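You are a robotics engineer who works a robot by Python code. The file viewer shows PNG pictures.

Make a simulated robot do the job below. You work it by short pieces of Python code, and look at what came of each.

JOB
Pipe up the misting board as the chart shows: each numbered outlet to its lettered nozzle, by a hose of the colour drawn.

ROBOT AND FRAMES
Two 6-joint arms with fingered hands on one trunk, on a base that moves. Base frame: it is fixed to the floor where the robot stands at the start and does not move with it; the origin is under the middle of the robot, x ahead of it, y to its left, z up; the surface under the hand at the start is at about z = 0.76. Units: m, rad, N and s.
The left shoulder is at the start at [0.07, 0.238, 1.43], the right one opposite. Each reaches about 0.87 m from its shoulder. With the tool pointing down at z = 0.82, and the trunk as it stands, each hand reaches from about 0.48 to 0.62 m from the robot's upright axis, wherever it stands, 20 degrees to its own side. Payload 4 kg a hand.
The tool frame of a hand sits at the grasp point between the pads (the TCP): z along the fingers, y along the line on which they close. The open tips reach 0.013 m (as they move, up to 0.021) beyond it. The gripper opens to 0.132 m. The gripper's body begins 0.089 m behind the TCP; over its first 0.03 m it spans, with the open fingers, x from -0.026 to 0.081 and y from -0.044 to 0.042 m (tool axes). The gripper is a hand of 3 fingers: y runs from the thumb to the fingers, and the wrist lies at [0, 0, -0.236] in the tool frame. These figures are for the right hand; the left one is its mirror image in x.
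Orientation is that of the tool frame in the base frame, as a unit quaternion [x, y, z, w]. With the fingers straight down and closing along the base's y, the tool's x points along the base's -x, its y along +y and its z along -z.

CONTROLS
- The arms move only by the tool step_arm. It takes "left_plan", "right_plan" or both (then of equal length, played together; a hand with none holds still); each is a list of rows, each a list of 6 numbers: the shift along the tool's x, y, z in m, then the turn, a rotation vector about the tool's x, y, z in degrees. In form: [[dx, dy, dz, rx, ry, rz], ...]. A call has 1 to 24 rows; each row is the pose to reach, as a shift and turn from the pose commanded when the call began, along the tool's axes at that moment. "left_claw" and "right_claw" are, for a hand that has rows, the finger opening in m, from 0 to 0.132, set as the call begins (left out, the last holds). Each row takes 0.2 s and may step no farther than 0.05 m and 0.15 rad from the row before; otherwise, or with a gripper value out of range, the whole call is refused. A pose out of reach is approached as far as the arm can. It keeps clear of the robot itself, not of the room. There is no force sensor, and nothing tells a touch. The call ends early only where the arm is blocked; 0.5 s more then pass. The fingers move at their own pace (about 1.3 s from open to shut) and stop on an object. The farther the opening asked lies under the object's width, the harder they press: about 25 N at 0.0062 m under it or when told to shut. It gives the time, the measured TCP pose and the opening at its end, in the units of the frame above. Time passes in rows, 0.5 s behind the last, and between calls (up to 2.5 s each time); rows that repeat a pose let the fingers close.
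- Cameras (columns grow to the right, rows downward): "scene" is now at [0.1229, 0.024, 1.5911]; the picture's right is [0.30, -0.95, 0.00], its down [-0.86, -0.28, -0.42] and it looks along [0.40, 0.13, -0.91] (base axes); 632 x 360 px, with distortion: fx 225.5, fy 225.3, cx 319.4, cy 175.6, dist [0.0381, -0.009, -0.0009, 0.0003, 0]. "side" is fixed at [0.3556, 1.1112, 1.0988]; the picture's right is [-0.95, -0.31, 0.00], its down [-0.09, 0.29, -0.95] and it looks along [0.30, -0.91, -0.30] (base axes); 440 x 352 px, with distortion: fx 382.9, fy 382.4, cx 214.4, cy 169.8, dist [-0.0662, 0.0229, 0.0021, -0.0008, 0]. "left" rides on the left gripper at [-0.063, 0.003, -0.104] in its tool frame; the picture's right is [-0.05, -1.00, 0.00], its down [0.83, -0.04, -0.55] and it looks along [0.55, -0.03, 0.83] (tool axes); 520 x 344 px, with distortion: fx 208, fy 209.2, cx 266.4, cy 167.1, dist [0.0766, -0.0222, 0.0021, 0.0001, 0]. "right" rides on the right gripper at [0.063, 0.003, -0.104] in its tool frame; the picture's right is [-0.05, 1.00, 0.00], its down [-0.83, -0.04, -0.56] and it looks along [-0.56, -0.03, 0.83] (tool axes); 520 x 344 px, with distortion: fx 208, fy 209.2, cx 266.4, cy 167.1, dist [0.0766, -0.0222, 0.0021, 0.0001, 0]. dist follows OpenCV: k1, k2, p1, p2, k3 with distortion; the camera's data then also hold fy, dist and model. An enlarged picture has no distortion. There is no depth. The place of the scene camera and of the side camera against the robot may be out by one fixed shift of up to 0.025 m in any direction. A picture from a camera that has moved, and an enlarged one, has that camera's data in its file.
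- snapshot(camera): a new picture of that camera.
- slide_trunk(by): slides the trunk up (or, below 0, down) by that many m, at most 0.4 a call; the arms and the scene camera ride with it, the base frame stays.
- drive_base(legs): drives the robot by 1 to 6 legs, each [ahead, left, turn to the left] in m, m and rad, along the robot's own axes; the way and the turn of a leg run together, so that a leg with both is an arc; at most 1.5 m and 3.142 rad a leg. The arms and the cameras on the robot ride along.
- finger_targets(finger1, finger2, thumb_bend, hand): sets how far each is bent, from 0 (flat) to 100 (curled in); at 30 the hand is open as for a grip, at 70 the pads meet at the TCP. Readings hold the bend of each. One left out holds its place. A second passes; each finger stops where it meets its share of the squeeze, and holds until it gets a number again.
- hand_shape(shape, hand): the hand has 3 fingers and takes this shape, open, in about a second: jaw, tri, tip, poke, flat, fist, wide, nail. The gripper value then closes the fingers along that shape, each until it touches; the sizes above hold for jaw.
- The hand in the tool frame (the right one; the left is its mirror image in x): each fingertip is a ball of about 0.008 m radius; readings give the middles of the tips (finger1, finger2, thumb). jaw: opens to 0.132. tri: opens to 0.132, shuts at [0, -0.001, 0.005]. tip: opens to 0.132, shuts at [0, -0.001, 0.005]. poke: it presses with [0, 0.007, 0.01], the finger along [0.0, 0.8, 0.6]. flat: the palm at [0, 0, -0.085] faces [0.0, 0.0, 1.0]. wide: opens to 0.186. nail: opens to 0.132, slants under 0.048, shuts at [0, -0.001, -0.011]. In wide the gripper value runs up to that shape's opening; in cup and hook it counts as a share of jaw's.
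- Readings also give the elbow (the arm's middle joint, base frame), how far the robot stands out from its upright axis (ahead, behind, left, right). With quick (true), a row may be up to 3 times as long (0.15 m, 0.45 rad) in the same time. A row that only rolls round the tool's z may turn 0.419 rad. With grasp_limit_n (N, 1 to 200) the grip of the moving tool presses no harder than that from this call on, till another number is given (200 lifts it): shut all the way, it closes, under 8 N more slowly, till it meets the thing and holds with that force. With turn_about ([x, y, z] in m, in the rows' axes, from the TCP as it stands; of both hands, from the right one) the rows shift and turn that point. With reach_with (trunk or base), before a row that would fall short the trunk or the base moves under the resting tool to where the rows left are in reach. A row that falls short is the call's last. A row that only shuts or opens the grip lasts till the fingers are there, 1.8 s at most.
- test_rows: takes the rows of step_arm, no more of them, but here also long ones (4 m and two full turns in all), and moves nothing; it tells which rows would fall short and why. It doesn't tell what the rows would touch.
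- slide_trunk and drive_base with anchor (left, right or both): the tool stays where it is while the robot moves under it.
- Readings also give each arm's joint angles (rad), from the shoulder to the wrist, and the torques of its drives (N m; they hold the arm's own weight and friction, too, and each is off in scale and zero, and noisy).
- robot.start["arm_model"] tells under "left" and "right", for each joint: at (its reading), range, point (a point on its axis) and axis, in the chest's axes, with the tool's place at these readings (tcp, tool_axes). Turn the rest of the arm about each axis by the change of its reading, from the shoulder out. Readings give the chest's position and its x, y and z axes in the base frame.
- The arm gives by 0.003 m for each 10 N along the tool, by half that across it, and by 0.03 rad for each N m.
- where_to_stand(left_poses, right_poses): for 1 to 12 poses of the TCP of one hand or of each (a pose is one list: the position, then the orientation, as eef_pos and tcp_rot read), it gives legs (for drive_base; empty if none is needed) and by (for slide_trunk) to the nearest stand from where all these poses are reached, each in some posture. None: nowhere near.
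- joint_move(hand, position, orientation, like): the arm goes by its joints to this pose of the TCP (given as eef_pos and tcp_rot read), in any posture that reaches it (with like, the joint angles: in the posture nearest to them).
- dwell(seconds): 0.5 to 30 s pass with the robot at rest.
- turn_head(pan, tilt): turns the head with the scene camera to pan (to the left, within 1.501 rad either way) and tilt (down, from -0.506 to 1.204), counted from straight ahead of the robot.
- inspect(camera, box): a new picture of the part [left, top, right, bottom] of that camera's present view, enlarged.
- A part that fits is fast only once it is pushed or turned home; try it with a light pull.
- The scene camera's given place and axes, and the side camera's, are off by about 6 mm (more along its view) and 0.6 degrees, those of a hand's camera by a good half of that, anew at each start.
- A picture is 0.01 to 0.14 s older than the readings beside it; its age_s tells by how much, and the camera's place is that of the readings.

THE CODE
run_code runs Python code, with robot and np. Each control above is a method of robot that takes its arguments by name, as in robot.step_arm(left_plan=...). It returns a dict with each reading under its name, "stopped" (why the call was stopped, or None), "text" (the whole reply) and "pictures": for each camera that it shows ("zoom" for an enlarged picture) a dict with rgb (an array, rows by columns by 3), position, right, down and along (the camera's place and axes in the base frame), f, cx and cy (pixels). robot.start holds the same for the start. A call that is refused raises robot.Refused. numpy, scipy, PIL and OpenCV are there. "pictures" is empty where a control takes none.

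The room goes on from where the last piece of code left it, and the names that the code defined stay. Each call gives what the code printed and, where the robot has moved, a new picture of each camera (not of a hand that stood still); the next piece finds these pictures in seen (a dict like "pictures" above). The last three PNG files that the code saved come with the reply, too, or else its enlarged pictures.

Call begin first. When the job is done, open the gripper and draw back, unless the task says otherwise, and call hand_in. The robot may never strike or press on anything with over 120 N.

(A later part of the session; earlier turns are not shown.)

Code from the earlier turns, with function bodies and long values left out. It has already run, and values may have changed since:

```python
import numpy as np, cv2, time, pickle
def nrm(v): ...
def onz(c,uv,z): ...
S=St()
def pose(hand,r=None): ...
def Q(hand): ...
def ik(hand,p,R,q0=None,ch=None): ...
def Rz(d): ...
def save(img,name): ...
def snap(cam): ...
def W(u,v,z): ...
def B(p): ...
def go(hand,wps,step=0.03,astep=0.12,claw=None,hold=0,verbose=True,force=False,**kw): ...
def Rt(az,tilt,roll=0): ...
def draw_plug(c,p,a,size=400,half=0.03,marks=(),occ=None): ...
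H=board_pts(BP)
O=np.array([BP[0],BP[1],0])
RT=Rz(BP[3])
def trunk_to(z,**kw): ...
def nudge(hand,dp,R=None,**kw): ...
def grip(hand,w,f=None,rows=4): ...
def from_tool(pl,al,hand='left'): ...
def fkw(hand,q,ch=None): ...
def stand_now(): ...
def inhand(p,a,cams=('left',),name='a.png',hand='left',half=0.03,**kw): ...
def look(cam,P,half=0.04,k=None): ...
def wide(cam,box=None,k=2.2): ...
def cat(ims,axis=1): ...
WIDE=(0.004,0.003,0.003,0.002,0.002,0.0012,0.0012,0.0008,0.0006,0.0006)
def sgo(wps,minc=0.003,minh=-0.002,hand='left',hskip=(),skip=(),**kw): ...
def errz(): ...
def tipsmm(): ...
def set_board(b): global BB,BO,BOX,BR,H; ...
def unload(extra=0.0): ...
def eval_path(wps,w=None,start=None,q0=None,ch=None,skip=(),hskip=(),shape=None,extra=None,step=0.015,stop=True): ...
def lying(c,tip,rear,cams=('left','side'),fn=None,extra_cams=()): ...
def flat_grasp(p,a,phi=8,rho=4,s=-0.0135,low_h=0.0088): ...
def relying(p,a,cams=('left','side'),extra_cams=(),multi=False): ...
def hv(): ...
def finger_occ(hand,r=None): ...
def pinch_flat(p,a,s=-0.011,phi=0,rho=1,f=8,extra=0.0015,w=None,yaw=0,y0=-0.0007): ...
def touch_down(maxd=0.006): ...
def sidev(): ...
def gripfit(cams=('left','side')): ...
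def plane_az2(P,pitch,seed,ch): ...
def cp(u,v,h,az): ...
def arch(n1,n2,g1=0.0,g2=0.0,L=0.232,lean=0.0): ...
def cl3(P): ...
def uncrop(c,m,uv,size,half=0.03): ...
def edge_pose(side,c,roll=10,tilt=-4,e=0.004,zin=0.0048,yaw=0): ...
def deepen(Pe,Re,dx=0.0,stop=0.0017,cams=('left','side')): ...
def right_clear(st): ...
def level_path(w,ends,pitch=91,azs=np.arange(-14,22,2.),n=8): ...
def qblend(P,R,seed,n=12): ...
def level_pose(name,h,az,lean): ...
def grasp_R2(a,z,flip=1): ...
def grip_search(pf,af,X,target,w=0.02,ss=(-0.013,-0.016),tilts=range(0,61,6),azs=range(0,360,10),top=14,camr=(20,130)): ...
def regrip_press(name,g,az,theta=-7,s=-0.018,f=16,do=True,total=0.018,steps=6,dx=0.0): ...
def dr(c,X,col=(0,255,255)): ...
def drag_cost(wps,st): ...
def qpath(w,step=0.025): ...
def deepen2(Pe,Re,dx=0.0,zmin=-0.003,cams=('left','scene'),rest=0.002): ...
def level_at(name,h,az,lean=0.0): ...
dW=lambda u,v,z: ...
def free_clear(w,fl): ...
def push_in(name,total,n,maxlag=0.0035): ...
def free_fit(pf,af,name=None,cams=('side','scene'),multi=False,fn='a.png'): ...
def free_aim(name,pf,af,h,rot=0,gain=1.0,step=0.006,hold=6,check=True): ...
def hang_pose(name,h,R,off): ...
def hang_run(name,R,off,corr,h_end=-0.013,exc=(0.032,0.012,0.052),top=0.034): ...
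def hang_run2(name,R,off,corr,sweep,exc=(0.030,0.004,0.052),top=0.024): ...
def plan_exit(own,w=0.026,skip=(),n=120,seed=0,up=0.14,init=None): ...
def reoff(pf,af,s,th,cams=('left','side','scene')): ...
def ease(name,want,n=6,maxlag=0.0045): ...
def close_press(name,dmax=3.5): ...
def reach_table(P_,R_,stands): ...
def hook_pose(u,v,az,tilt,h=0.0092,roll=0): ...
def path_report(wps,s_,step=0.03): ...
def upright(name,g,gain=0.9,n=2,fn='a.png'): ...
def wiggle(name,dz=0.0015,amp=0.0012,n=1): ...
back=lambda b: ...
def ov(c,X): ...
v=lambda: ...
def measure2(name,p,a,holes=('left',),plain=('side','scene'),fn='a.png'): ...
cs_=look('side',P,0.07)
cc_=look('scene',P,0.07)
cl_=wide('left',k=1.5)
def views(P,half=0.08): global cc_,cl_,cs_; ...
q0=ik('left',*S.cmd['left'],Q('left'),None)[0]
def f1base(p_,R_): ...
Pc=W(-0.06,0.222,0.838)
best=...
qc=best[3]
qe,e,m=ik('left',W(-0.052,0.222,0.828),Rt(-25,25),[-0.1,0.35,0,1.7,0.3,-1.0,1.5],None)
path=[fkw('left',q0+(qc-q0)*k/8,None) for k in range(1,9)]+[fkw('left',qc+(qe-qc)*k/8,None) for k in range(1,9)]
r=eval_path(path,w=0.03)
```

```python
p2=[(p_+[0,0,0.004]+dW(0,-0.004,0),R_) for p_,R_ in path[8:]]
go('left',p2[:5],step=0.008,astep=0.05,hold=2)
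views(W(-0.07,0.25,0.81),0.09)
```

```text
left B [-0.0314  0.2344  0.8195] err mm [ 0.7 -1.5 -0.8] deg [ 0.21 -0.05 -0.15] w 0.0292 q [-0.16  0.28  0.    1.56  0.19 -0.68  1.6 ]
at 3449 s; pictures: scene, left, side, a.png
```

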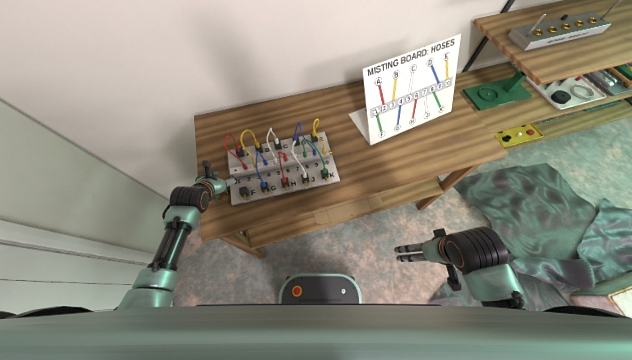

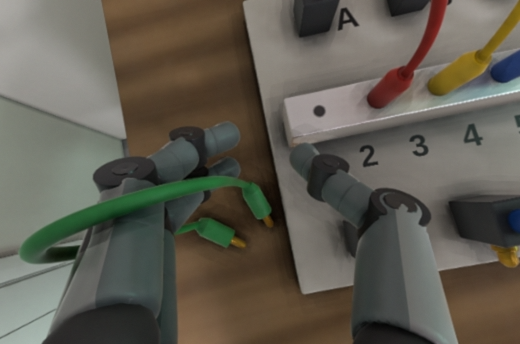

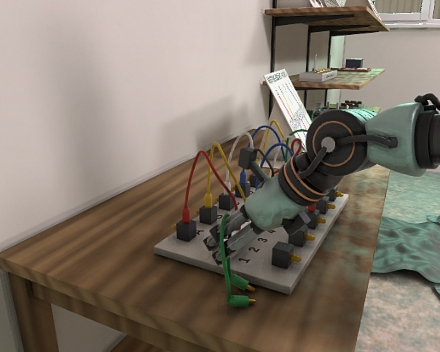

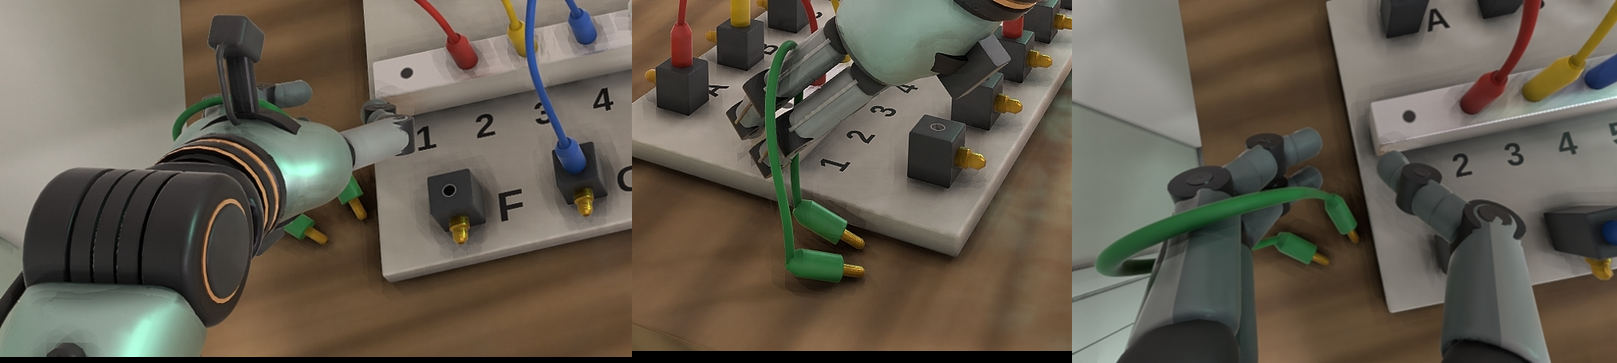

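```python
wps=[(W(-0.022,0.232,0.828),Rt(-22,28)),(W(-0.012,0.236,0.833),Rt(-28,12))]
r=eval_path(wps,w=0.03); print(r['c'],r['hc'],r['qc'])
go('left',wps,step=0.005,astep=0.05,hold=2)
views(W(-0.03,0.27,0.80),0.10)
```

```text
0.010104308179561396 0.02815276544615933 0
left B [-0.012   0.235   0.8317] err mm [-0.  -1.  -1.3] deg [-0.22 -0.27 -0.06] w 0.0292 q [ 0.22  0.3   0.    1.32  0.36 -1.34  1.29]
at 3452 s; pictures: scene, left, side, a.png
```

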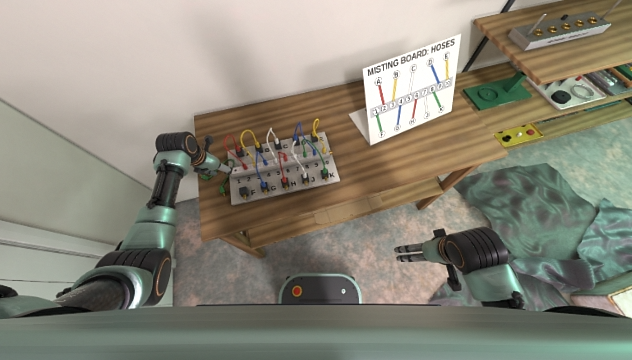

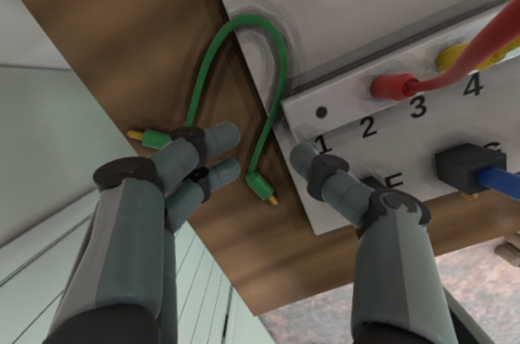

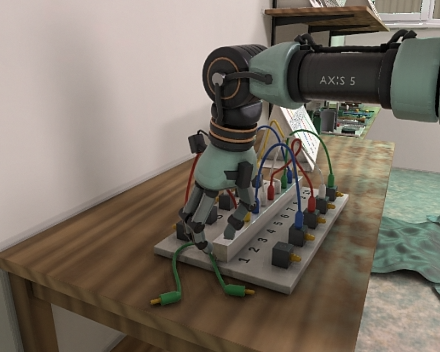

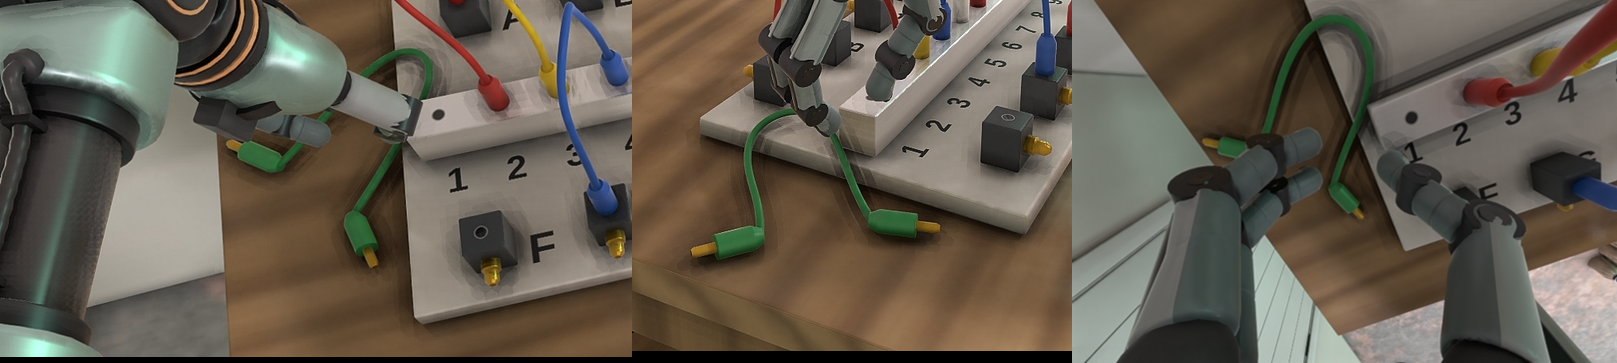

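```python
p,a,im=lying(cs_,(308,229),(238,222),cams=('left','side','scene')); save(im,'a.png')
print(B(onz(cs_,(62,251),0.767)),B(onz(cs_,(130,236),0.767)))
pg,Rg,d=flat_grasp(p,a,phi=0,rho=1,s=-0.011); print(B(pg),np.degrees(np.arctan2(*(-Rg[:,0]@RT)[[1,0]])),clearance(pg+[0,0,0.003],Rg,sp=hand_spheres(0.02)))
Pe,Re=edge_pose('left',-0.05,tilt=-6,e=0.0022); print(B(Pe),clearance(Pe+[0,0,0.004],Re,sp=hand_spheres(0.0165)))
st=stand_now()
for z in (1.39,1.36,1.33,1.30,1.27):
    s_=(st[0],st[1],st[2],z); print(path_report([(pg-[0,0,0.005],Rg),(Pe,Re)],s_),right_clear(s_))
```

```text
score 9.08 plug B [-0.0664  0.2559  0.7665] axis [-0.967 -0.255 -0.002] inl [(57, 70), (61, 67), (66, 67)] shift [[0.6, 0.5], [-2.4, -0.6]]
[0.0369 0.3343 0.767 ] [0.0098 0.3054 0.767 ]
[-0.0557  0.2586  0.774 ] 14.768361144688997 (np.float64(0.00032652614332298775), 33)
[-0.0541  0.2275  0.7869] (np.float64(0.0046039563649804644), 46)
(0.0, (np.float64(-0.6179029325151186), np.float64(0.04534868443640784), np.float64(-16.3566004241699), 1.39), array([ 0.26,  0.25,  0.  ,  1.  ,  0.23, -1.46,  1.62]), array([ 0.34,  0.28,  0.  ,  1.09,  0.45, -1.37,  2.  ]), np.float64(0.154), np.float64(0.084)) 0.23182985823187574
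(0.0, (np.float64(-0.6179029325151186), np.float64(0.04534868443640784), np.float64(-16.3566004241699), 1.36), array([ 0.23,  0.27,  0.  ,  1.14,  0.25, -1.56,  1.66]), array([ 0.31,  0.3 ,  0.  ,  1.22,  0.47, -1.47,  2.02]), np.float64(0.154), np.float64(0.084)) 0.2185843937866521
(0.0, (np.float64(-0.6179029325151186), np.float64(0.04534868443640784), np.float64(-16.3566004241699), 1.33), array([ 0.21,  0.29,  0.  ,  1.25,  0.27, -1.64,  1.71]), array([ 0.3 ,  0.32,  0.  ,  1.34,  0.5 , -1.57,  2.05]), np.float64(0.154), np.float64(0.084)) 0.20878816025074037
(0.0, (np.float64(-0.6179029325151186), np.float64(0.04534868443640784), np.float64(-16.3566004241699), 1.3), array([ 0.21,  0.32,  0.  ,  1.35,  0.3 , -1.73,  1.75]), array([ 0.29,  0.35,  0.  ,  1.44,  0.52, -1.66,  2.07]), np.float64(0.154), np.float64(0.084)) 0.20262220503185124
(0.0, (np.float64(-0.6179029325151186), np.float64(0.04534868443640784), np.float64(-16.3566004241699), 1.27), array([ 0.21,  0.34,  0.  ,  1.43,  0.32, -1.8 ,  1.79]), array([ 0.29,  0.37,  0.  ,  1.52,  0.56, -1.74,  2.09]), np.float64(0.154), np.float64(0.084)) 0.1986977349157182
at 3452 s; pictures: a.png
```

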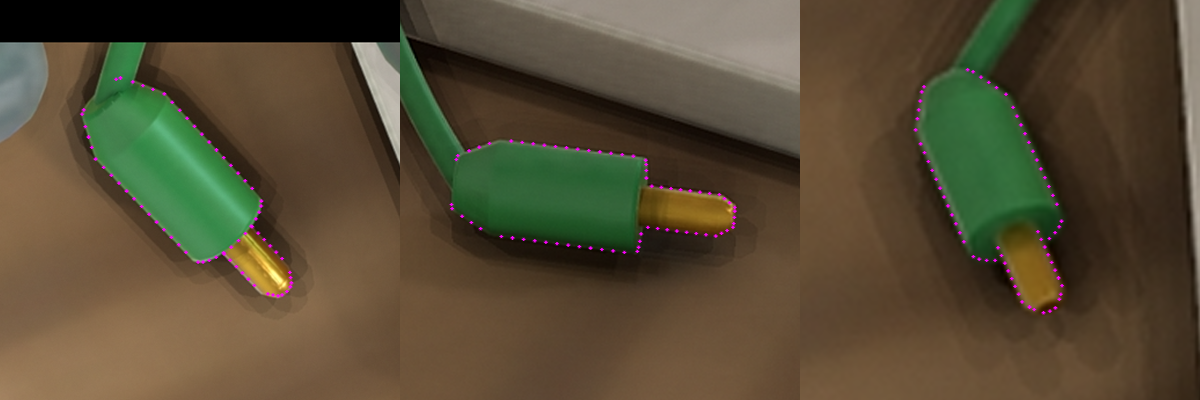

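```python
sp=hand_spheres(0.018); print(np.round(sp[28:38],4))
for w in (0.018,0.02):
  for yaw in (0,-8,-15):
    for rho in (1,-2):
      for y0 in (-0.0007,-0.002):
        a_=Rz(yaw)@a; s=-0.011; pg,Rg,d=flat_grasp(p+a*s-a_*s,a_,phi=0,rho=rho,s=s); pg=pg-Rg[:,1]*(y0+0.0007)*[1,1,0]
        sp=hand_spheres(w); X=B(pg+sp[:,:3]@Rg.T); Y=((X@RT.T+O)-BO)@BR; c,h=BOX[0]; q=np.abs(Y-c)-h; dd=np.linalg.norm(np.maximum(q,0),axis=1)+np.minimum(q.max(1),0)-sp[:,3]
        print(w,yaw,rho,y0,round(dd.min()*1000,1),dd.argmin(),round(clearance(pg+[0,0,0.02],Rg,sp=sp)[0]*1000,1))
```

```text
[[ 0.012   0.0347 -0.0804  0.0119]
 [ 0.012   0.032  -0.09    0.012 ]
 [ 0.009   0.0175  0.0115  0.003 ]
 [ 0.015   0.0175  0.0115  0.003 ]
 [ 0.     -0.0165  0.004   0.008 ]
 [ 0.     -0.0195 -0.002   0.0086]
 [ 0.     -0.0225 -0.008   0.0092]
 [ 0.     -0.0255 -0.014   0.0098]
 [ 0.     -0.0255 -0.014   0.0098]
 [ 0.     -0.0325 -0.0237  0.0104]]
0.018 0 1 -0.0007 -0.6 34 8.4
0.018 0 1 -0.002 0.4 34 9.3
0.018 0 -2 -0.0007 1.3 34 9.5
0.018 0 -2 -0.002 2.2 34 10.4
0.018 -8 1 -0.0007 -1.1 34 8.2
0.018 -8 1 -0.002 -0.2 34 9.2
0.018 -8 -2 -0.0007 0.9 34 9.3
0.018 -8 -2 -0.002 1.7 34 10.2
0.018 -15 1 -0.0007 -1.3 34 8.3
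0.018 -15 1 -0.002 -0.4 34 9.3
0.018 -15 -2 -0.0007 0.6 33 9.4
0.018 -15 -2 -0.002 1.6 34 10.3
0.02 0 1 -0.0007 -1.3 34 7.6
0.02 0 1 -0.002 -0.4 34 8.6
0.02 0 -2 -0.0007 0.5 33 8.9
0.02 0 -2 -0.002 1.6 34 9.7
0.02 -8 1 -0.0007 -1.8 34 7.4
0.02 -8 1 -0.002 -0.9 34 8.4
0.02 -8 -2 -0.0007 -0.1 33 8.7
0.02 -8 -2 -0.002 1.1 34 9.6
0.02 -15 1 -0.0007 -2.0 34 7.5
0.02 -15 1 -0.002 -1.1 34 8.5
0.02 -15 -2 -0.0007 -0.3 33 8.8
0.02 -15 -2 -0.002 0.9 34 9.6
at 3452 s; pictures: none, as the robot has not moved
```

```python
pg,Rg,d=flat_grasp(p,a,phi=0,rho=-1.5,s=-0.011)
wps=[(W(-0.03,0.25,0.84),Rt(-10,5)),(pg+[0,0,0.05],Rg),(pg+[0,0,0.028],Rg)]
r=eval_path(wps,w=0.03); print(r['c'],r['hc'],r['qc'])
sgo(wps,step=0.012,astep=0.08,hold=2,claw=0.018)
trunk_to(1.36,anchor='left')
p,a,im=relying(p,a,cams=('left','side')); save(im,'a.png')
```

```text
0.014104896412877335 0.034430925796687654 0
left B [-0.0544  0.2582  0.8003] err mm [ 1.4 -0.7 -2.4] deg [-0.21 -0.07 -0.18] w 0.0173 q [ 0.23  0.3   0.    1.22  0.32 -1.46  2.01]
chest z 1.3615
plug B [-0.0655  0.2567  0.7666] axis [-0.966 -0.258 -0.   ] inl [(38, 68), (48, 60)] shift [[-0.5, 0.6]]
at 3456 s; pictures: scene, right, left, side, a.png
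```

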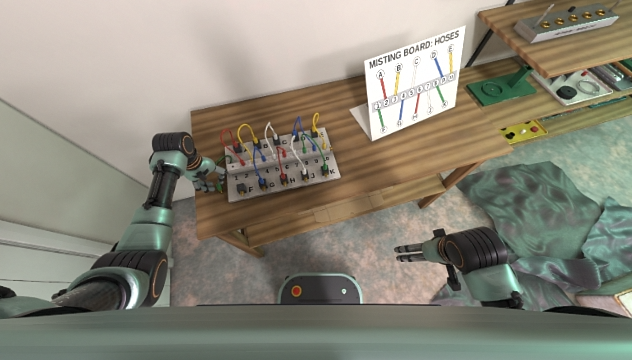

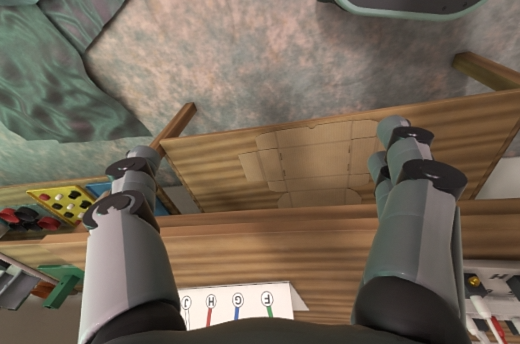

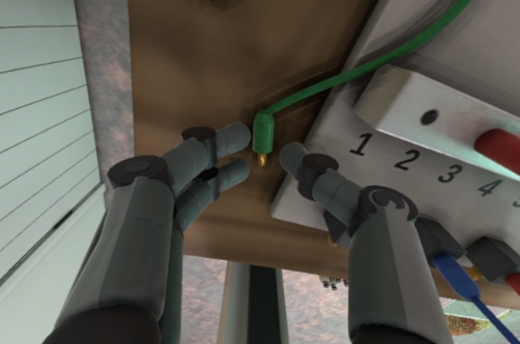

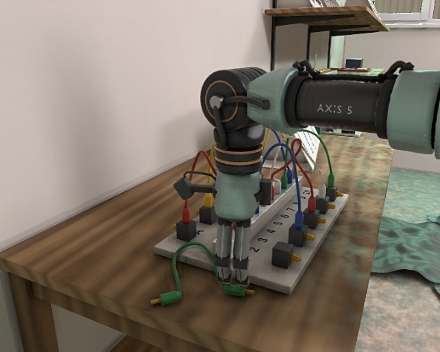

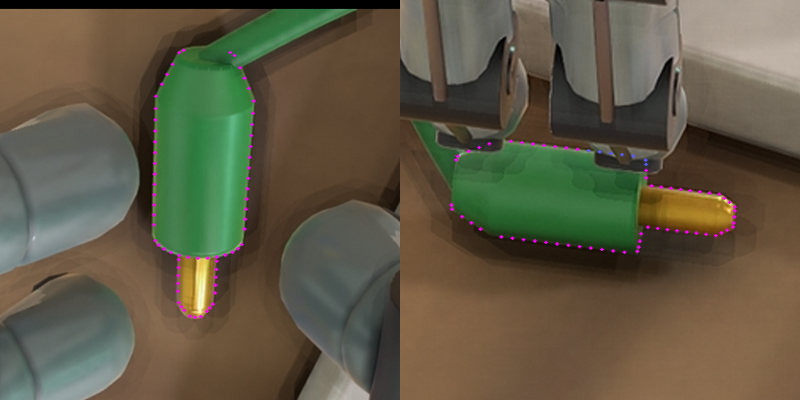

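```python
p,a,ims=pinch_flat(p,a,w=0.018,rho=-1.5,y0=-0.0018); save(cat(ims),'a.png'); print(tipsmm())
```

```text
tips z [0.7696 0.7691 0.7709] lag 1.2 grip point in tool [ 0.5 -0.6  8.2] a [ 1.   -0.   -0.01] [(35, 68)]
z [0.7745 0.7741] lag 2.3
grip 0.0101 [67.0, 67.0, 67.0] [[-12.0, 13.4, 5.2], [12.3, 13.2, 5.2], [0.2, -12.7, 3.2]]
held: grip point [ 0.1 -0.3  8. ] a [ 1.    0.02 -0.01] tips z [0.7687 0.7686 0.7711] [(26, 52)]
[[-12.0, 13.4, 5.2], [12.3, 13.2, 5.2], [0.2, -12.7, 3.2]]
at 3463 s; pictures: scene, left, side, a.png
```

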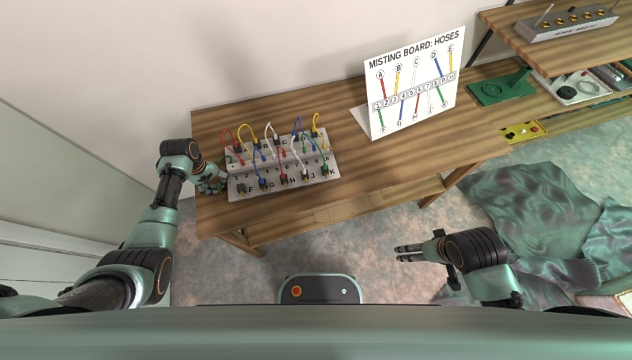

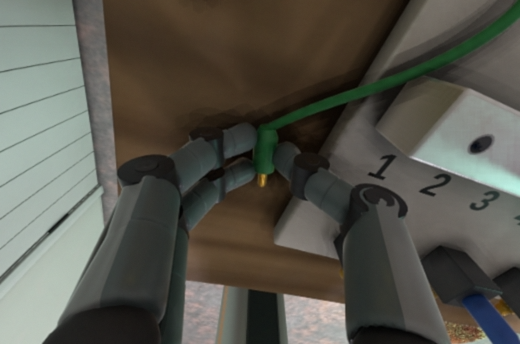

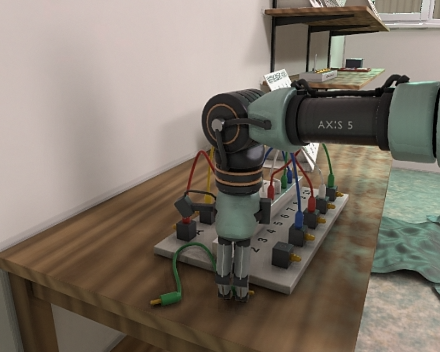

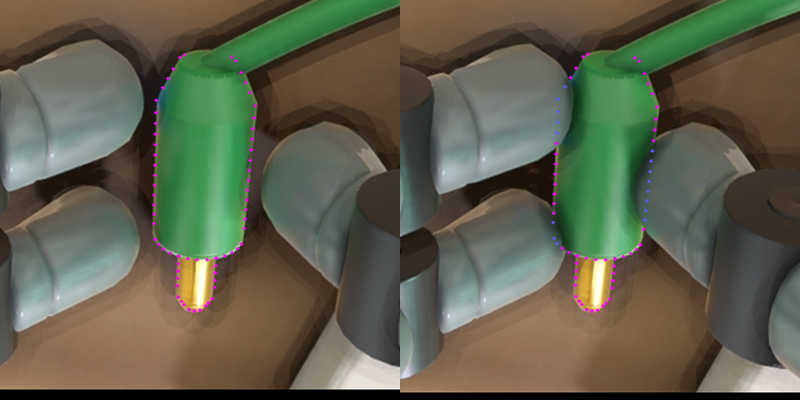

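```python
unload(); p0,R0=S.cmd['left']; pm=pose('left')[0]; p0=np.r_[p0[:2],pm[2]+0.003]
go('left',(p0,R0),step=0.002,hold=1,verbose=False)
rear=p0+R0@(S.pl-S.al*0.028)
wps=[(rear+Rz(t)@(p0-rear),Rz(t)@R0) for t in(-15,-30,-45,-60)]
r=eval_path(wps,w=0.011); print(r['c'],r['hc'],r['qc'])
ims=[]
for w_ in wps:
    go('left',w_,step=0.005,astep=0.07,hold=1,verbose=False); ims.append(cv2.resize(snap('left')['rgb'],None,fx=0.9,fy=0.9))
save(cat(ims),'a.png'); print(S.r['left_width'])
```

```text
0.002337463486470906 0.03664631669165751 0
0.0088
at 3470 s; pictures: scene, left, side, a.png
```

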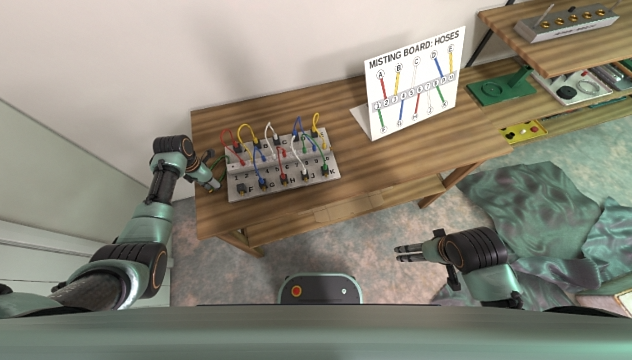

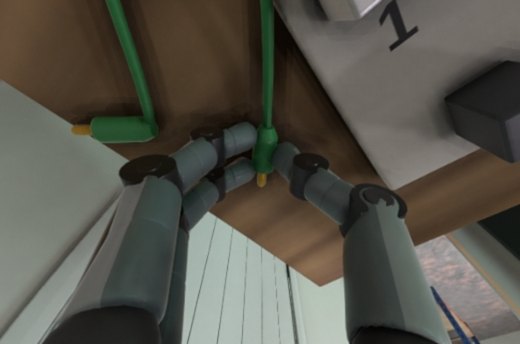

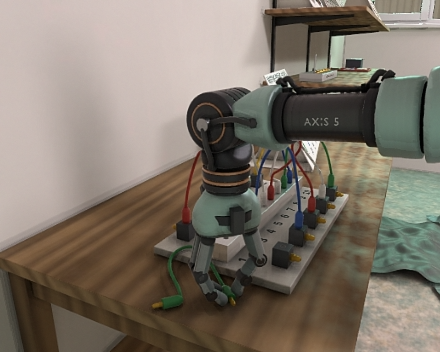

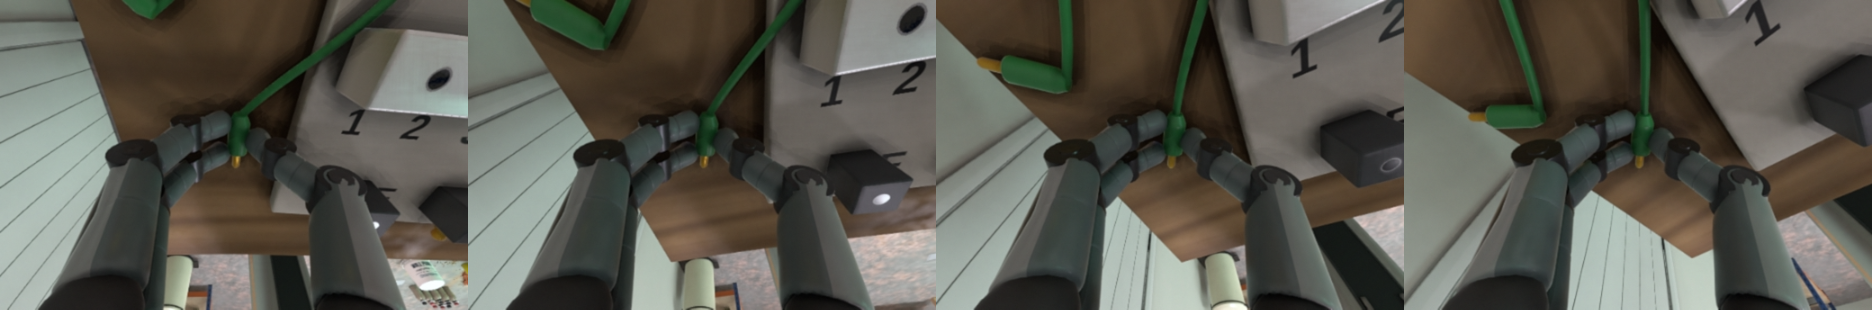

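```python
ims=[]
for t in(-50,-40,-30):
    go('left',(rear+Rz(t)@(p0-rear),Rz(t)@R0),step=0.005,astep=0.05,hold=1,verbose=False); ims.append(cv2.resize(snap('left')['rgb'],None,fx=0.9,fy=0.9))
ims.append(gripfit(('left',)))
save(cat(ims),'a.png'); print(S.r['left_width'])
```

```text
t 3474.1 w 0.0088 mid [ 1.  -0.3 10.2] a [ 0.998  0.042 -0.047] [(34, 53)]
0.0088
at 3474 s; pictures: scene, left, side, a.png
```

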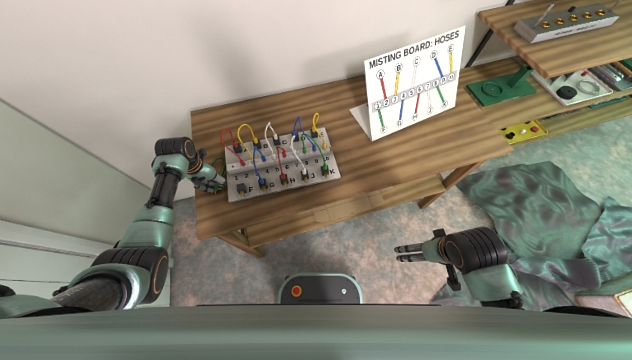

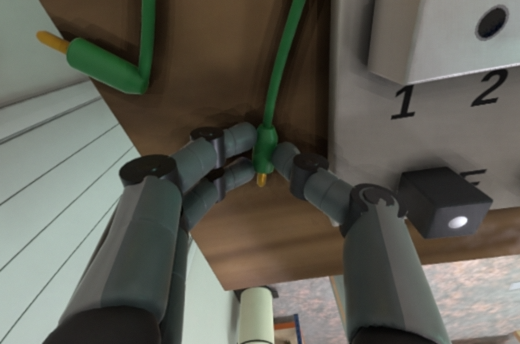

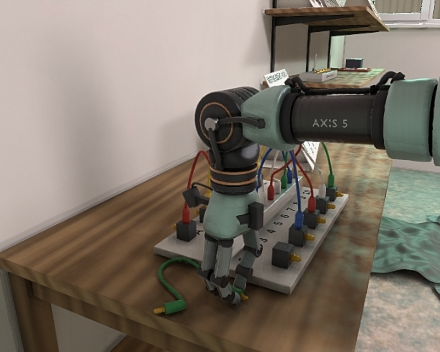

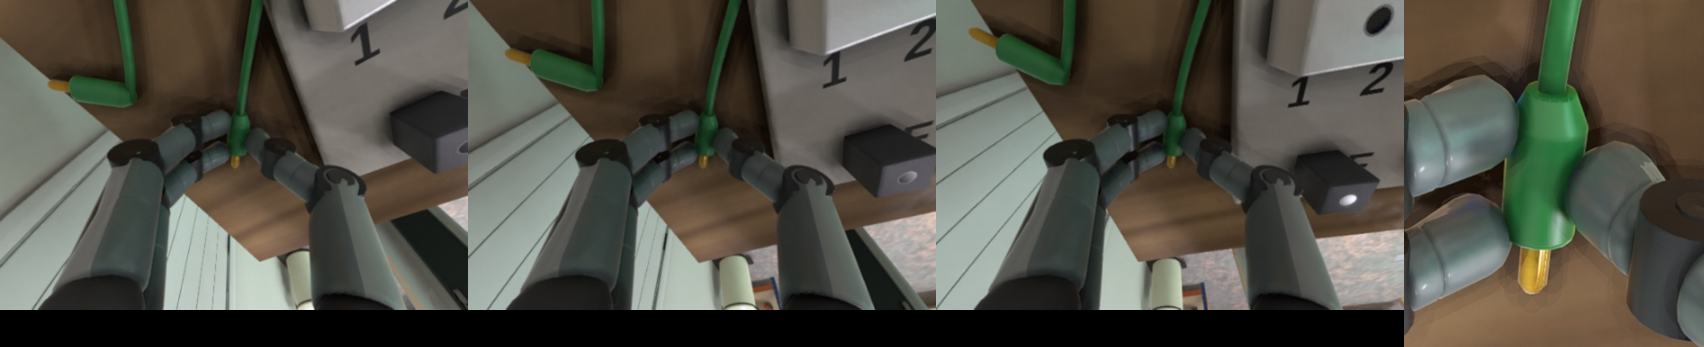

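```python
touch_down(); p,a=from_tool(S.pl,S.al); grip('left',0.018,rows=5)
nudge('left',[0,0,0.008],step=0.004,hold=1,verbose=False)
p=np.r_[p[:2],0.7668]; a=nrm(a*[1,1,0])
p,a,im=relying(p,a,cams=('left','side'),multi=True)
save(im,'b.png'); views(W(0.0,0.28,0.77),0.085)
```

```text
z [0.7771 0.777  0.7761] lag 1.9
grip 0.0165 [64.0, 63.0, 66.0] [[-11.9, 17.0, 5.9], [11.9, 19.3, 6.9], [0.5, -16.9, 4.2]]
score 5.25 plug B [-0.0628  0.2734  0.7689] axis [-0.926  0.36   0.118] inl [(35, 68), (35, 35)] shift [[-0.1, 0.5]]
at 3479 s; pictures: scene, left, side, b.png, a.png
```

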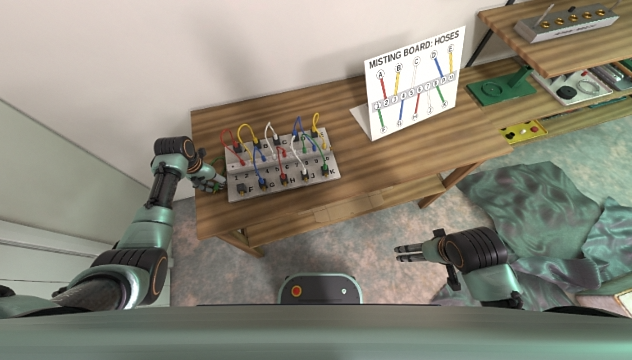

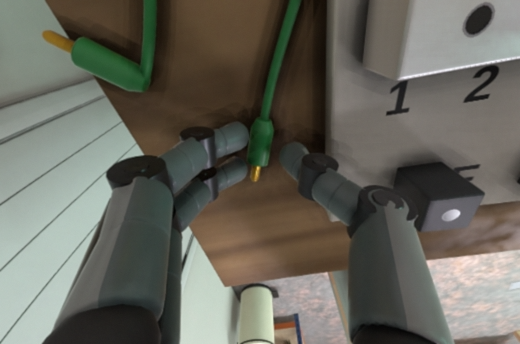

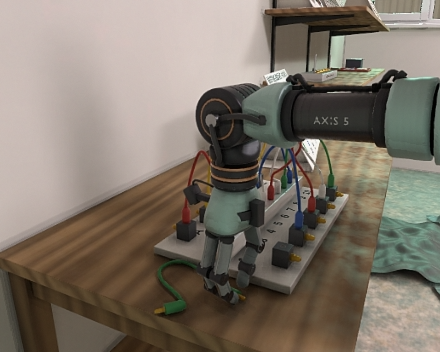

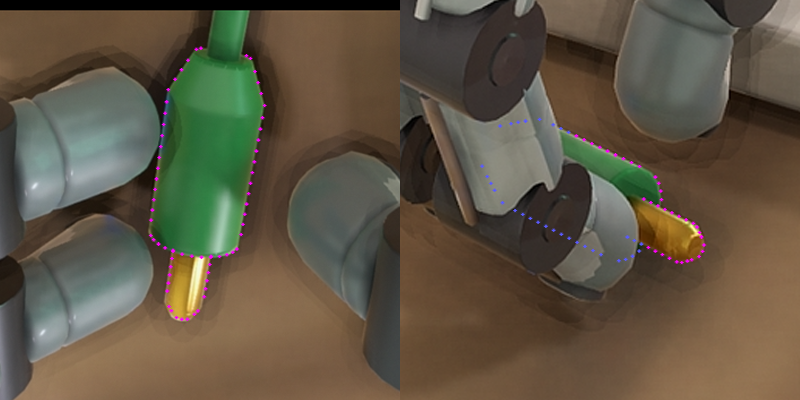

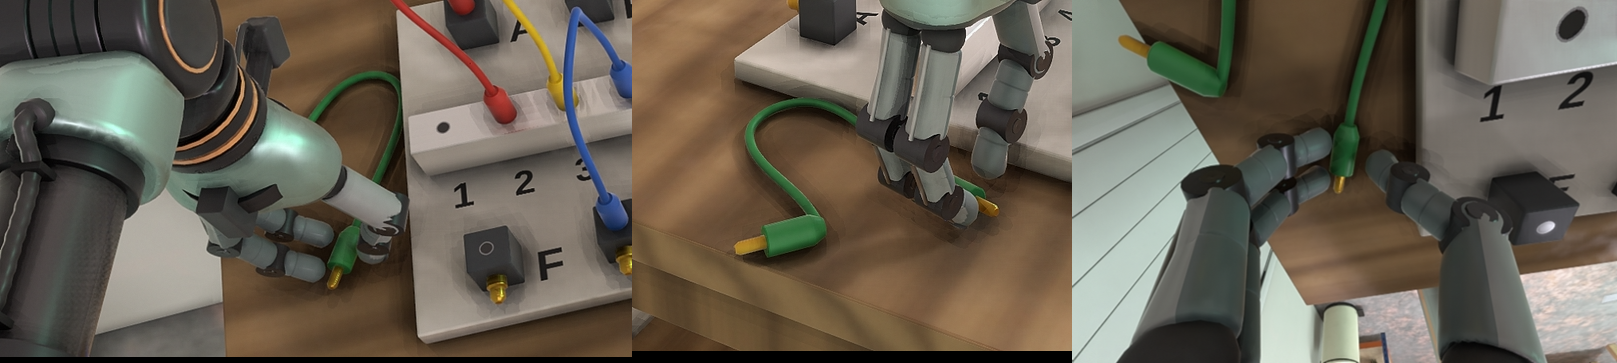

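```python
p,a,ims=pinch_flat(p,a,w=0.019,yaw=3); print(tipsmm())
unload(); p0,R0=S.cmd['left']; pm=pose('left')[0]
Pe,Re=edge_pose('left',-0.05,tilt=-6,e=0.0022)
wps=[(np.r_[p0[:2],pm[2]+0.004],R0),(W(-0.054,0.258,0.784),Rt(-12,0)),(Pe+dW(0,0.018,0.010),Rt(-5,-3)),(Pe+[0,0,0.008],Re)]
r=eval_path(wps,w=0.011); print(r['c'],r['hc'],r['qc'])
if S.r['left_width']>0.008 and r['c']>0.0 and r['hc']>0:
    go('left',wps,step=0.007,astep=0.05,hold=2)
    ims.append(gripfit(('left','side')))
save(cat(ims),'b.png'); views(W(-0.02,0.26,0.78),0.085)
```

```text
tips z [0.7692 0.7685 0.7707] lag 2.6 grip point in tool [1.6 0.9 7.6] a [ 0.99  0.07 -0.11] [(40, 68)]
tips z [0.7687 0.7692 0.7698] lag 1.7 grip point in tool [-1.  -1.4  6.5] a [ 0.99  0.05 -0.12] [(38, 68)]
tips z [0.7709 0.7718 0.772 ] lag 3.9 grip point in tool [-0.2 -0.5  7.5] a [ 0.99  0.07 -0.12] [(35, 68)]
z [0.7761 0.7761] lag 5.4
grip 0.0117 [68.0, 68.0, 66.0] [[-12.2, 10.6, 5.0], [12.2, 11.5, 5.1], [0.0, -15.6, 4.5]]
held: grip point [-0.6 -1.8  6.7] a [ 0.99  0.05 -0.1 ] tips z [0.7695 0.7694 0.7695] [(35, 52)]
[[-12.2, 10.6, 5.0], [12.2, 11.5, 5.1], [0.0, -15.6, 4.5]]
0.0034543787882972904 0.03977686852187914 0
left B [-0.0541  0.224   0.7963] err mm [ 0.1 -3.4  1.4] deg [ 0.1  -0.1   0.26] w 0.0111 q [ 0.32  0.3   0.    1.16  0.47 -1.57  1.68]
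t 3492.2 w 0.0111 mid [-0.5 -1.5  7.4] a [ 0.993  0.054 -0.108] [(34, 50), (22, 30)]
at 3492 s; pictures: scene, left, side, b.png, a.png
```

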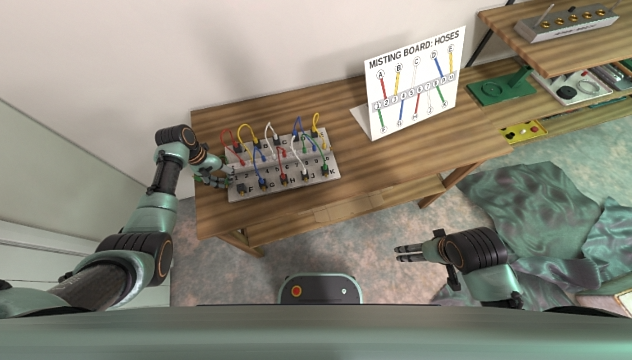

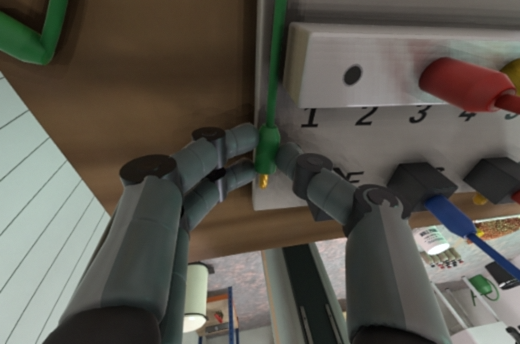

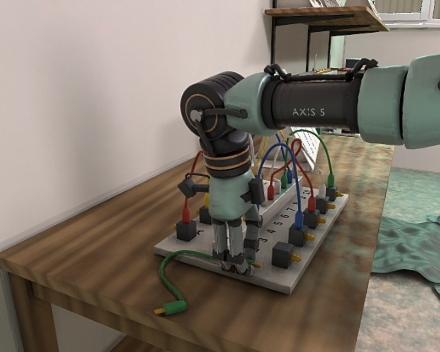

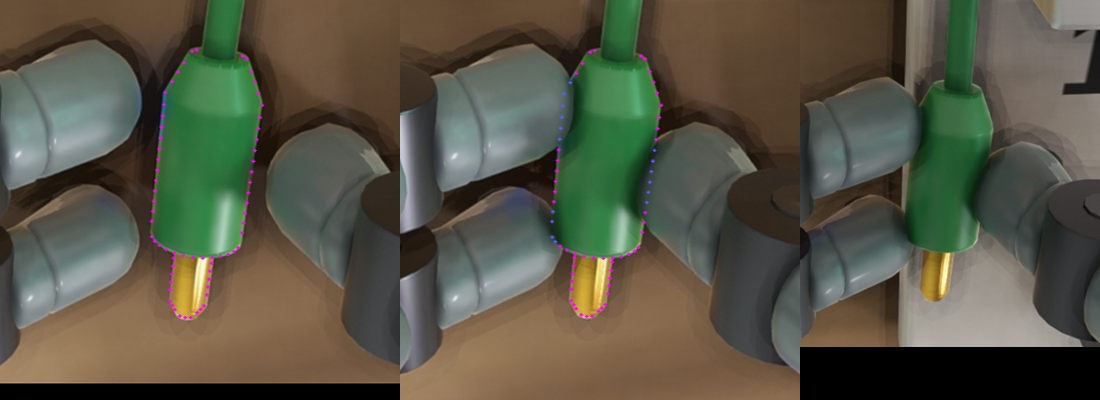

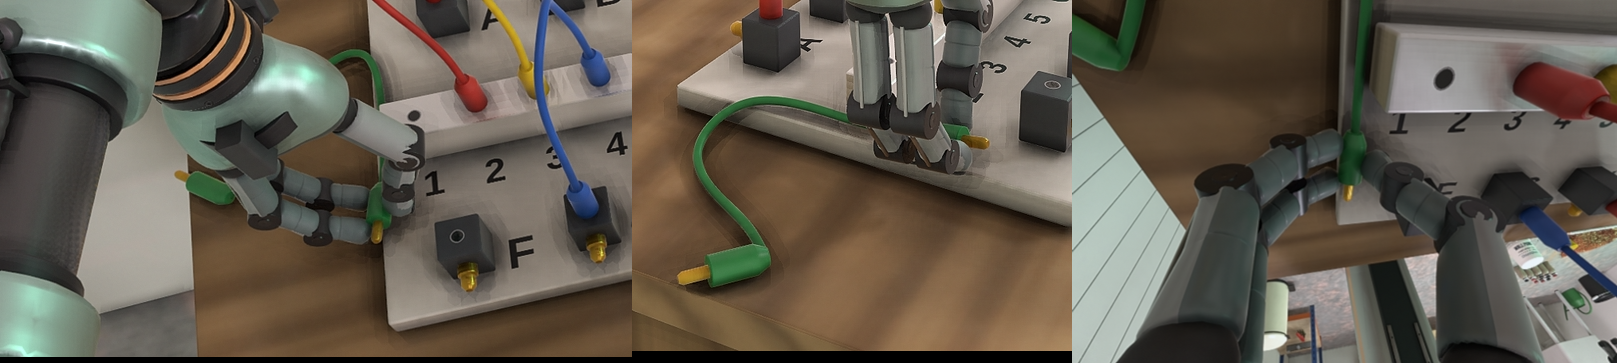

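```python
go('left',(S.cmd['left'][0]+(Pe+[0,0,0.0025]-pose('left')[0])*[0.8,0.8,1],Re),step=0.002,hold=3,verbose=False); print((pose('left')[0]-Pe)@RT*1000,round(errz()*1000,1))
hs=[hv()]
grip('left',0.0165,rows=5); hs.append(hv())
S.al=nrm(np.array([1.,0,0.0])); S.pl=np.array([0,-0.0015,0.007])+S.al*0.011
p,a=from_tool(S.pl,S.al); p,a=inhand(p,a,cams=('left','side','scene'),rngs=WIDE,name=None); print('mid',np.round((S.pl-S.al*0.011)*1000,1),(pose('left')[0]-Pe)@RT*1000)
save(cat(hs+[draw_plug(c_,p,a,347,occ=finger_occ('left')) for c_ in S.fc]),'a.png')
```

```text
[1.9039 0.6627 3.4593] 2.3
grip 0.0135 [67.0, 66.0, 66.0] [[-12.8, 14.0, 4.8], [11.9, 14.6, 4.9], [0.1, -16.1, 4.2]]
plug B [-0.0646  0.2267  0.7836] axis [-0.991  0.104  0.087] inl [(41, 66), (27, 36), (52, 54)] shift [[0.6, 0.8], [-1.5, -0.4]]
tool p [10.5 -0.7  6.1] a [0.9989 0.0466 0.0064] theta 89.6 z at x=0: 6.0
tips s [-22.6   2.1 -11.1] r [15.8 15.3 15. ]
mid [-0.5 -1.2  6. ] [0.6455 0.2801 1.4593]
at 3495 s; pictures: scene, left, side, a.png
```

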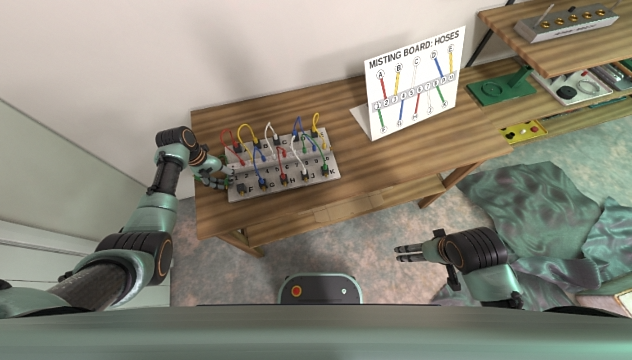

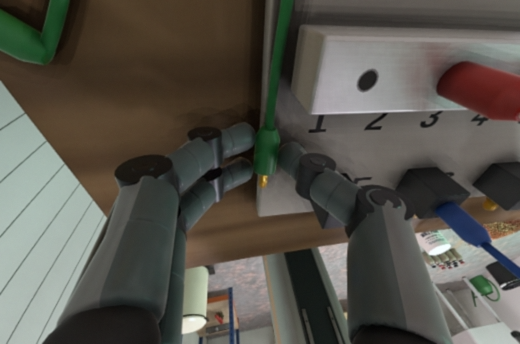

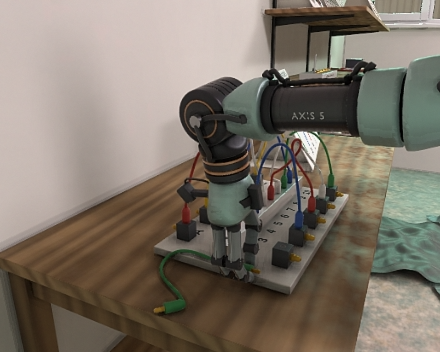

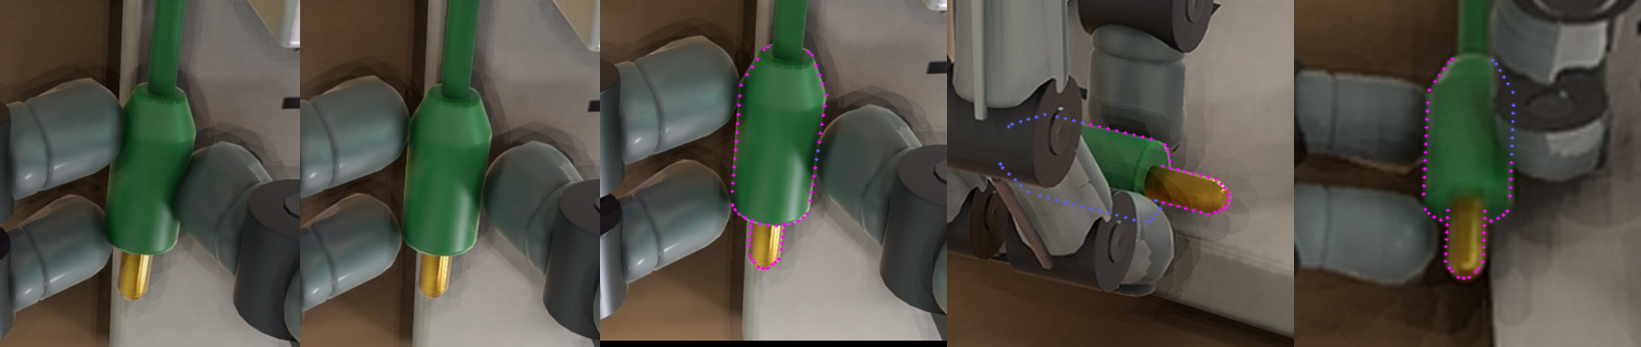

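```python
z0=pose('left')[0][2]
nudge('left',Re[:,0]*[1,1,0]*-0.0005+[0,0,-0.001],step=0.0015,hold=2,verbose=False); print((pose('left')[0]-Pe)@RT*1000,errz())
if z0-pose('left')[0][2]<0.0006: nudge('left',[0,0,-0.0008],step=0.0015,hold=2,verbose=False); print((pose('left')[0]-Pe)@RT*1000,errz())
hs=[hv()]; grip('left',0,f=8,rows=7); hs.append(hv()); print((pose('left')[0]-Pe)@RT*1000,round(errz()*1000,1))
unload(); nudge('left',np.array([0,0,0.006])+Re[:,1]*[1,1,0]*0.003,step=0.003,hold=1,verbose=False)
S.al=nrm(np.array([1.,0,0.0])); S.pl=np.array([0,-0.0015,0.0048])+S.al*0.011
p,a=from_tool(S.pl,S.al); p,a=inhand(p,a,cams=('left','side','scene'),rngs=WIDE,name=None); print('mid',np.round((S.pl-S.al*0.011)*1000,1),S.r['left_width'],tipsmm())
save(cat(hs+[draw_plug(c_,p,a,347,occ=finger_occ('left')) for c_ in S.fc]),'a.png')
```

```text
[0.3623 0.8456 1.2593] 0.0011185809512498368
[ 3.0775  0.9321 -0.4407] 0.0002185809512498249
grip 0.012 [68.0, 68.0, 66.0] [[-11.8, 11.1, 4.8], [11.4, 11.3, 5.2], [0.1, -15.4, 2.7]]
[ 3.1485  0.4372 -0.0407] 0.6
plug B [-0.0649  0.231   0.79  ] axis [-0.99   0.107  0.094] inl [(21, 53), (28, 35), (46, 48)] shift [[0.8, 0.9], [-2.2, -0.2]]
tool p [10.4 -1.2  4.2] a [ 0.9988  0.0485 -0.0014] theta 90.1 z at x=0: 4.2
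tips s [-21.6   1.6 -11. ] r [13.4 12.5 13.7]
mid [-0.5 -1.8  4.2] 0.0119 [[-11.8, 11.1, 4.8], [11.4, 11.3, 5.2], [0.1, -15.4, 2.7]]
at 3500 s; pictures: scene, left, side, a.png
```

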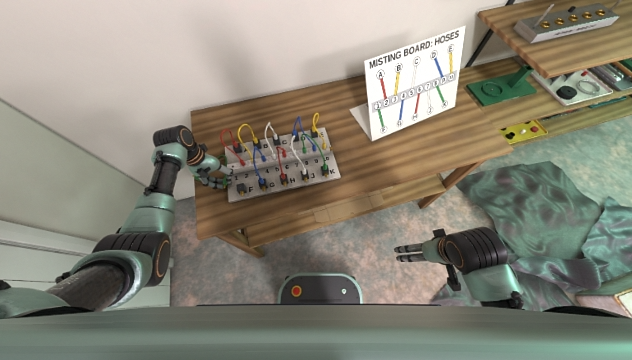

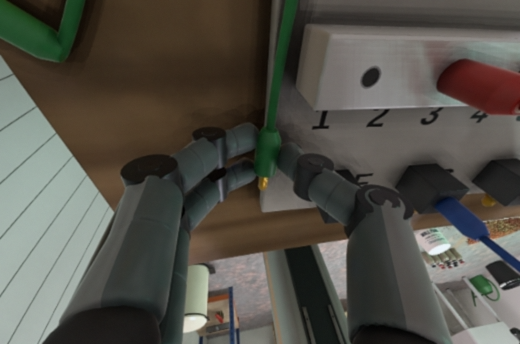

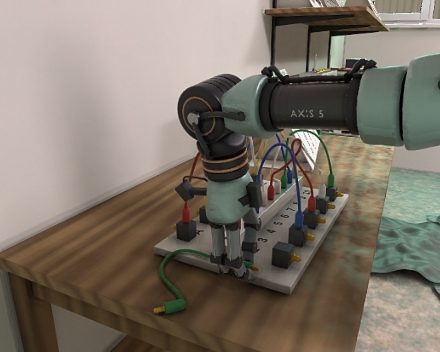

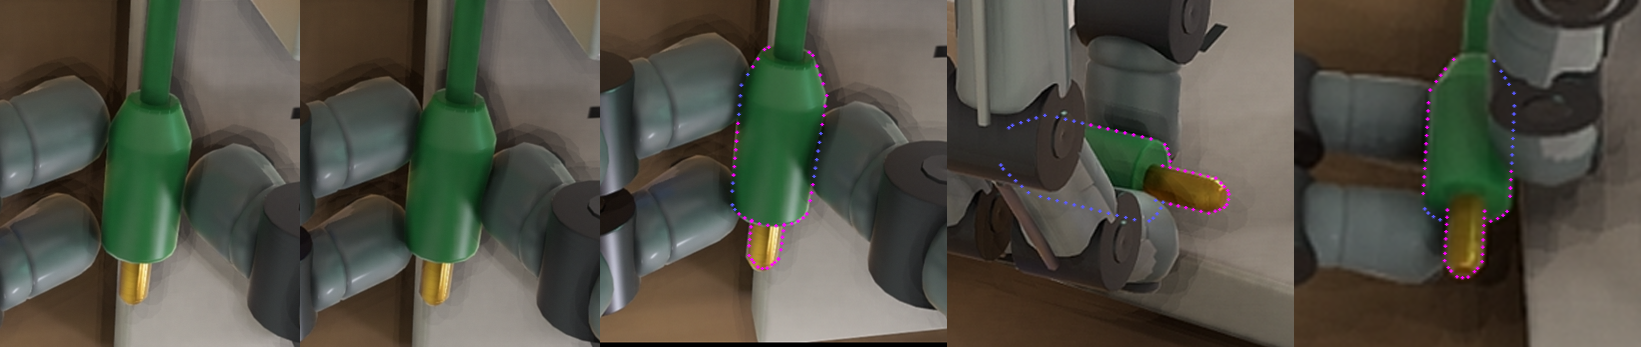

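```python
path=level_path([(W(-0.055,0.245,0.83),Rt(-3,3)),(W(-0.06,0.25,0.89),Rt(-8,20)),(W(-0.07,0.245,0.94),Rt(-14,42))],[W(-0.08,0.235,0.97),W(-0.08,0.22,0.97)],pitch=88,azs=np.arange(-30,0,1.))
r=eval_path(path,w=0.011); print(r['c'],r['hc'],r['qc'],np.round(r['q'],2))
for p_,R_ in path: print(np.round(B(p_),3),'z',np.round(R_[:,2]@RT,2),'y',np.round(R_[:,1]@RT,2))
```

```text
mid q [-0.36  0.63  0.    2.12  0.3  -0.99  2.  ] end az -30.0 [-0.55  0.53  0.    1.8   0.11  0.33  1.91] [-0.08  0.22  0.97]
0.01755691824047202 0.045508092982713216 1.235552592601896 [-0.55  0.53  0.    1.8   0.11  0.33  1.91]
[-0.055  0.245  0.83 ] z [ 0.05 -0.   -1.  ] y [0.05 1.   0.  ]
[-0.06  0.25  0.89] z [ 0.34 -0.05 -0.94] y [0.14 0.99 0.  ]
[-0.07   0.245  0.94 ] z [ 0.65 -0.16 -0.74] y [0.24 0.97 0.  ]
[-0.059  0.24   0.939] z [ 0.71 -0.21 -0.67] y [ 0.27  0.96 -0.02]
[-0.051  0.235  0.94 ] z [ 0.76 -0.26 -0.59] y [ 0.3   0.95 -0.03]
[-0.046  0.231  0.943] z [ 0.81 -0.3  -0.51] y [ 0.33  0.94 -0.04]
[-0.045  0.228  0.947] z [ 0.84 -0.34 -0.42] y [ 0.36  0.93 -0.04]
[-0.048  0.225  0.951] z [ 0.86 -0.38 -0.32] y [ 0.39  0.92 -0.04]
[-0.055  0.223  0.957] z [ 0.88 -0.42 -0.23] y [ 0.43  0.9  -0.03]
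[-0.065  0.221  0.963] z [ 0.88 -0.46 -0.13] y [ 0.46  0.89 -0.02]
[-0.08  0.22  0.97] z [ 0.87 -0.5  -0.03] y [0.5  0.87 0.  ]
at 3500 s; pictures: none, as the robot has not moved
```

```python
go('left',path[:3],step=0.015,astep=0.08,hold=1)
i0=hv(); c0=look('side',W(-0.04,0.26,0.90),0.12)
if S.r['left_width']>0.008:
    go('left',path[3:],step=0.015,astep=0.08,hold=2)
    i1=gripfit(('left','side'))
    save(cat([i0,c0['rgb'],i1]),'b.png'); views(pose('left')[0]+dW(0.01,0.02,-0.01),0.12)
```

```text
left B [-0.0693  0.2432  0.9414] err mm [ 0.7 -1.8  1.4] deg [0.21 0.1  0.39] w 0.0115 q [-0.35  0.61  0.    2.13  0.29 -1.01  2.  ]
Traceback (most recent call last):
  File "code659", line 4, in <module>
    go('left',path[3:],step=0.015,astep=0.08,hold=2)
    ~~^^^^^^^^^^^^^^^^^^^^^^^^^^^^^^^^^^^^^^^^^^^^^^
MoveErr: left unreachable err 0.0000 margin 0.411 jump 1.44 q [-0.5426  0.5252  0.      1.7957  0.0997  0.3299  1.923 ]
at 3504 s; pictures: scene, left, side, 5824_zoom.png, 5825_zoom.png
```

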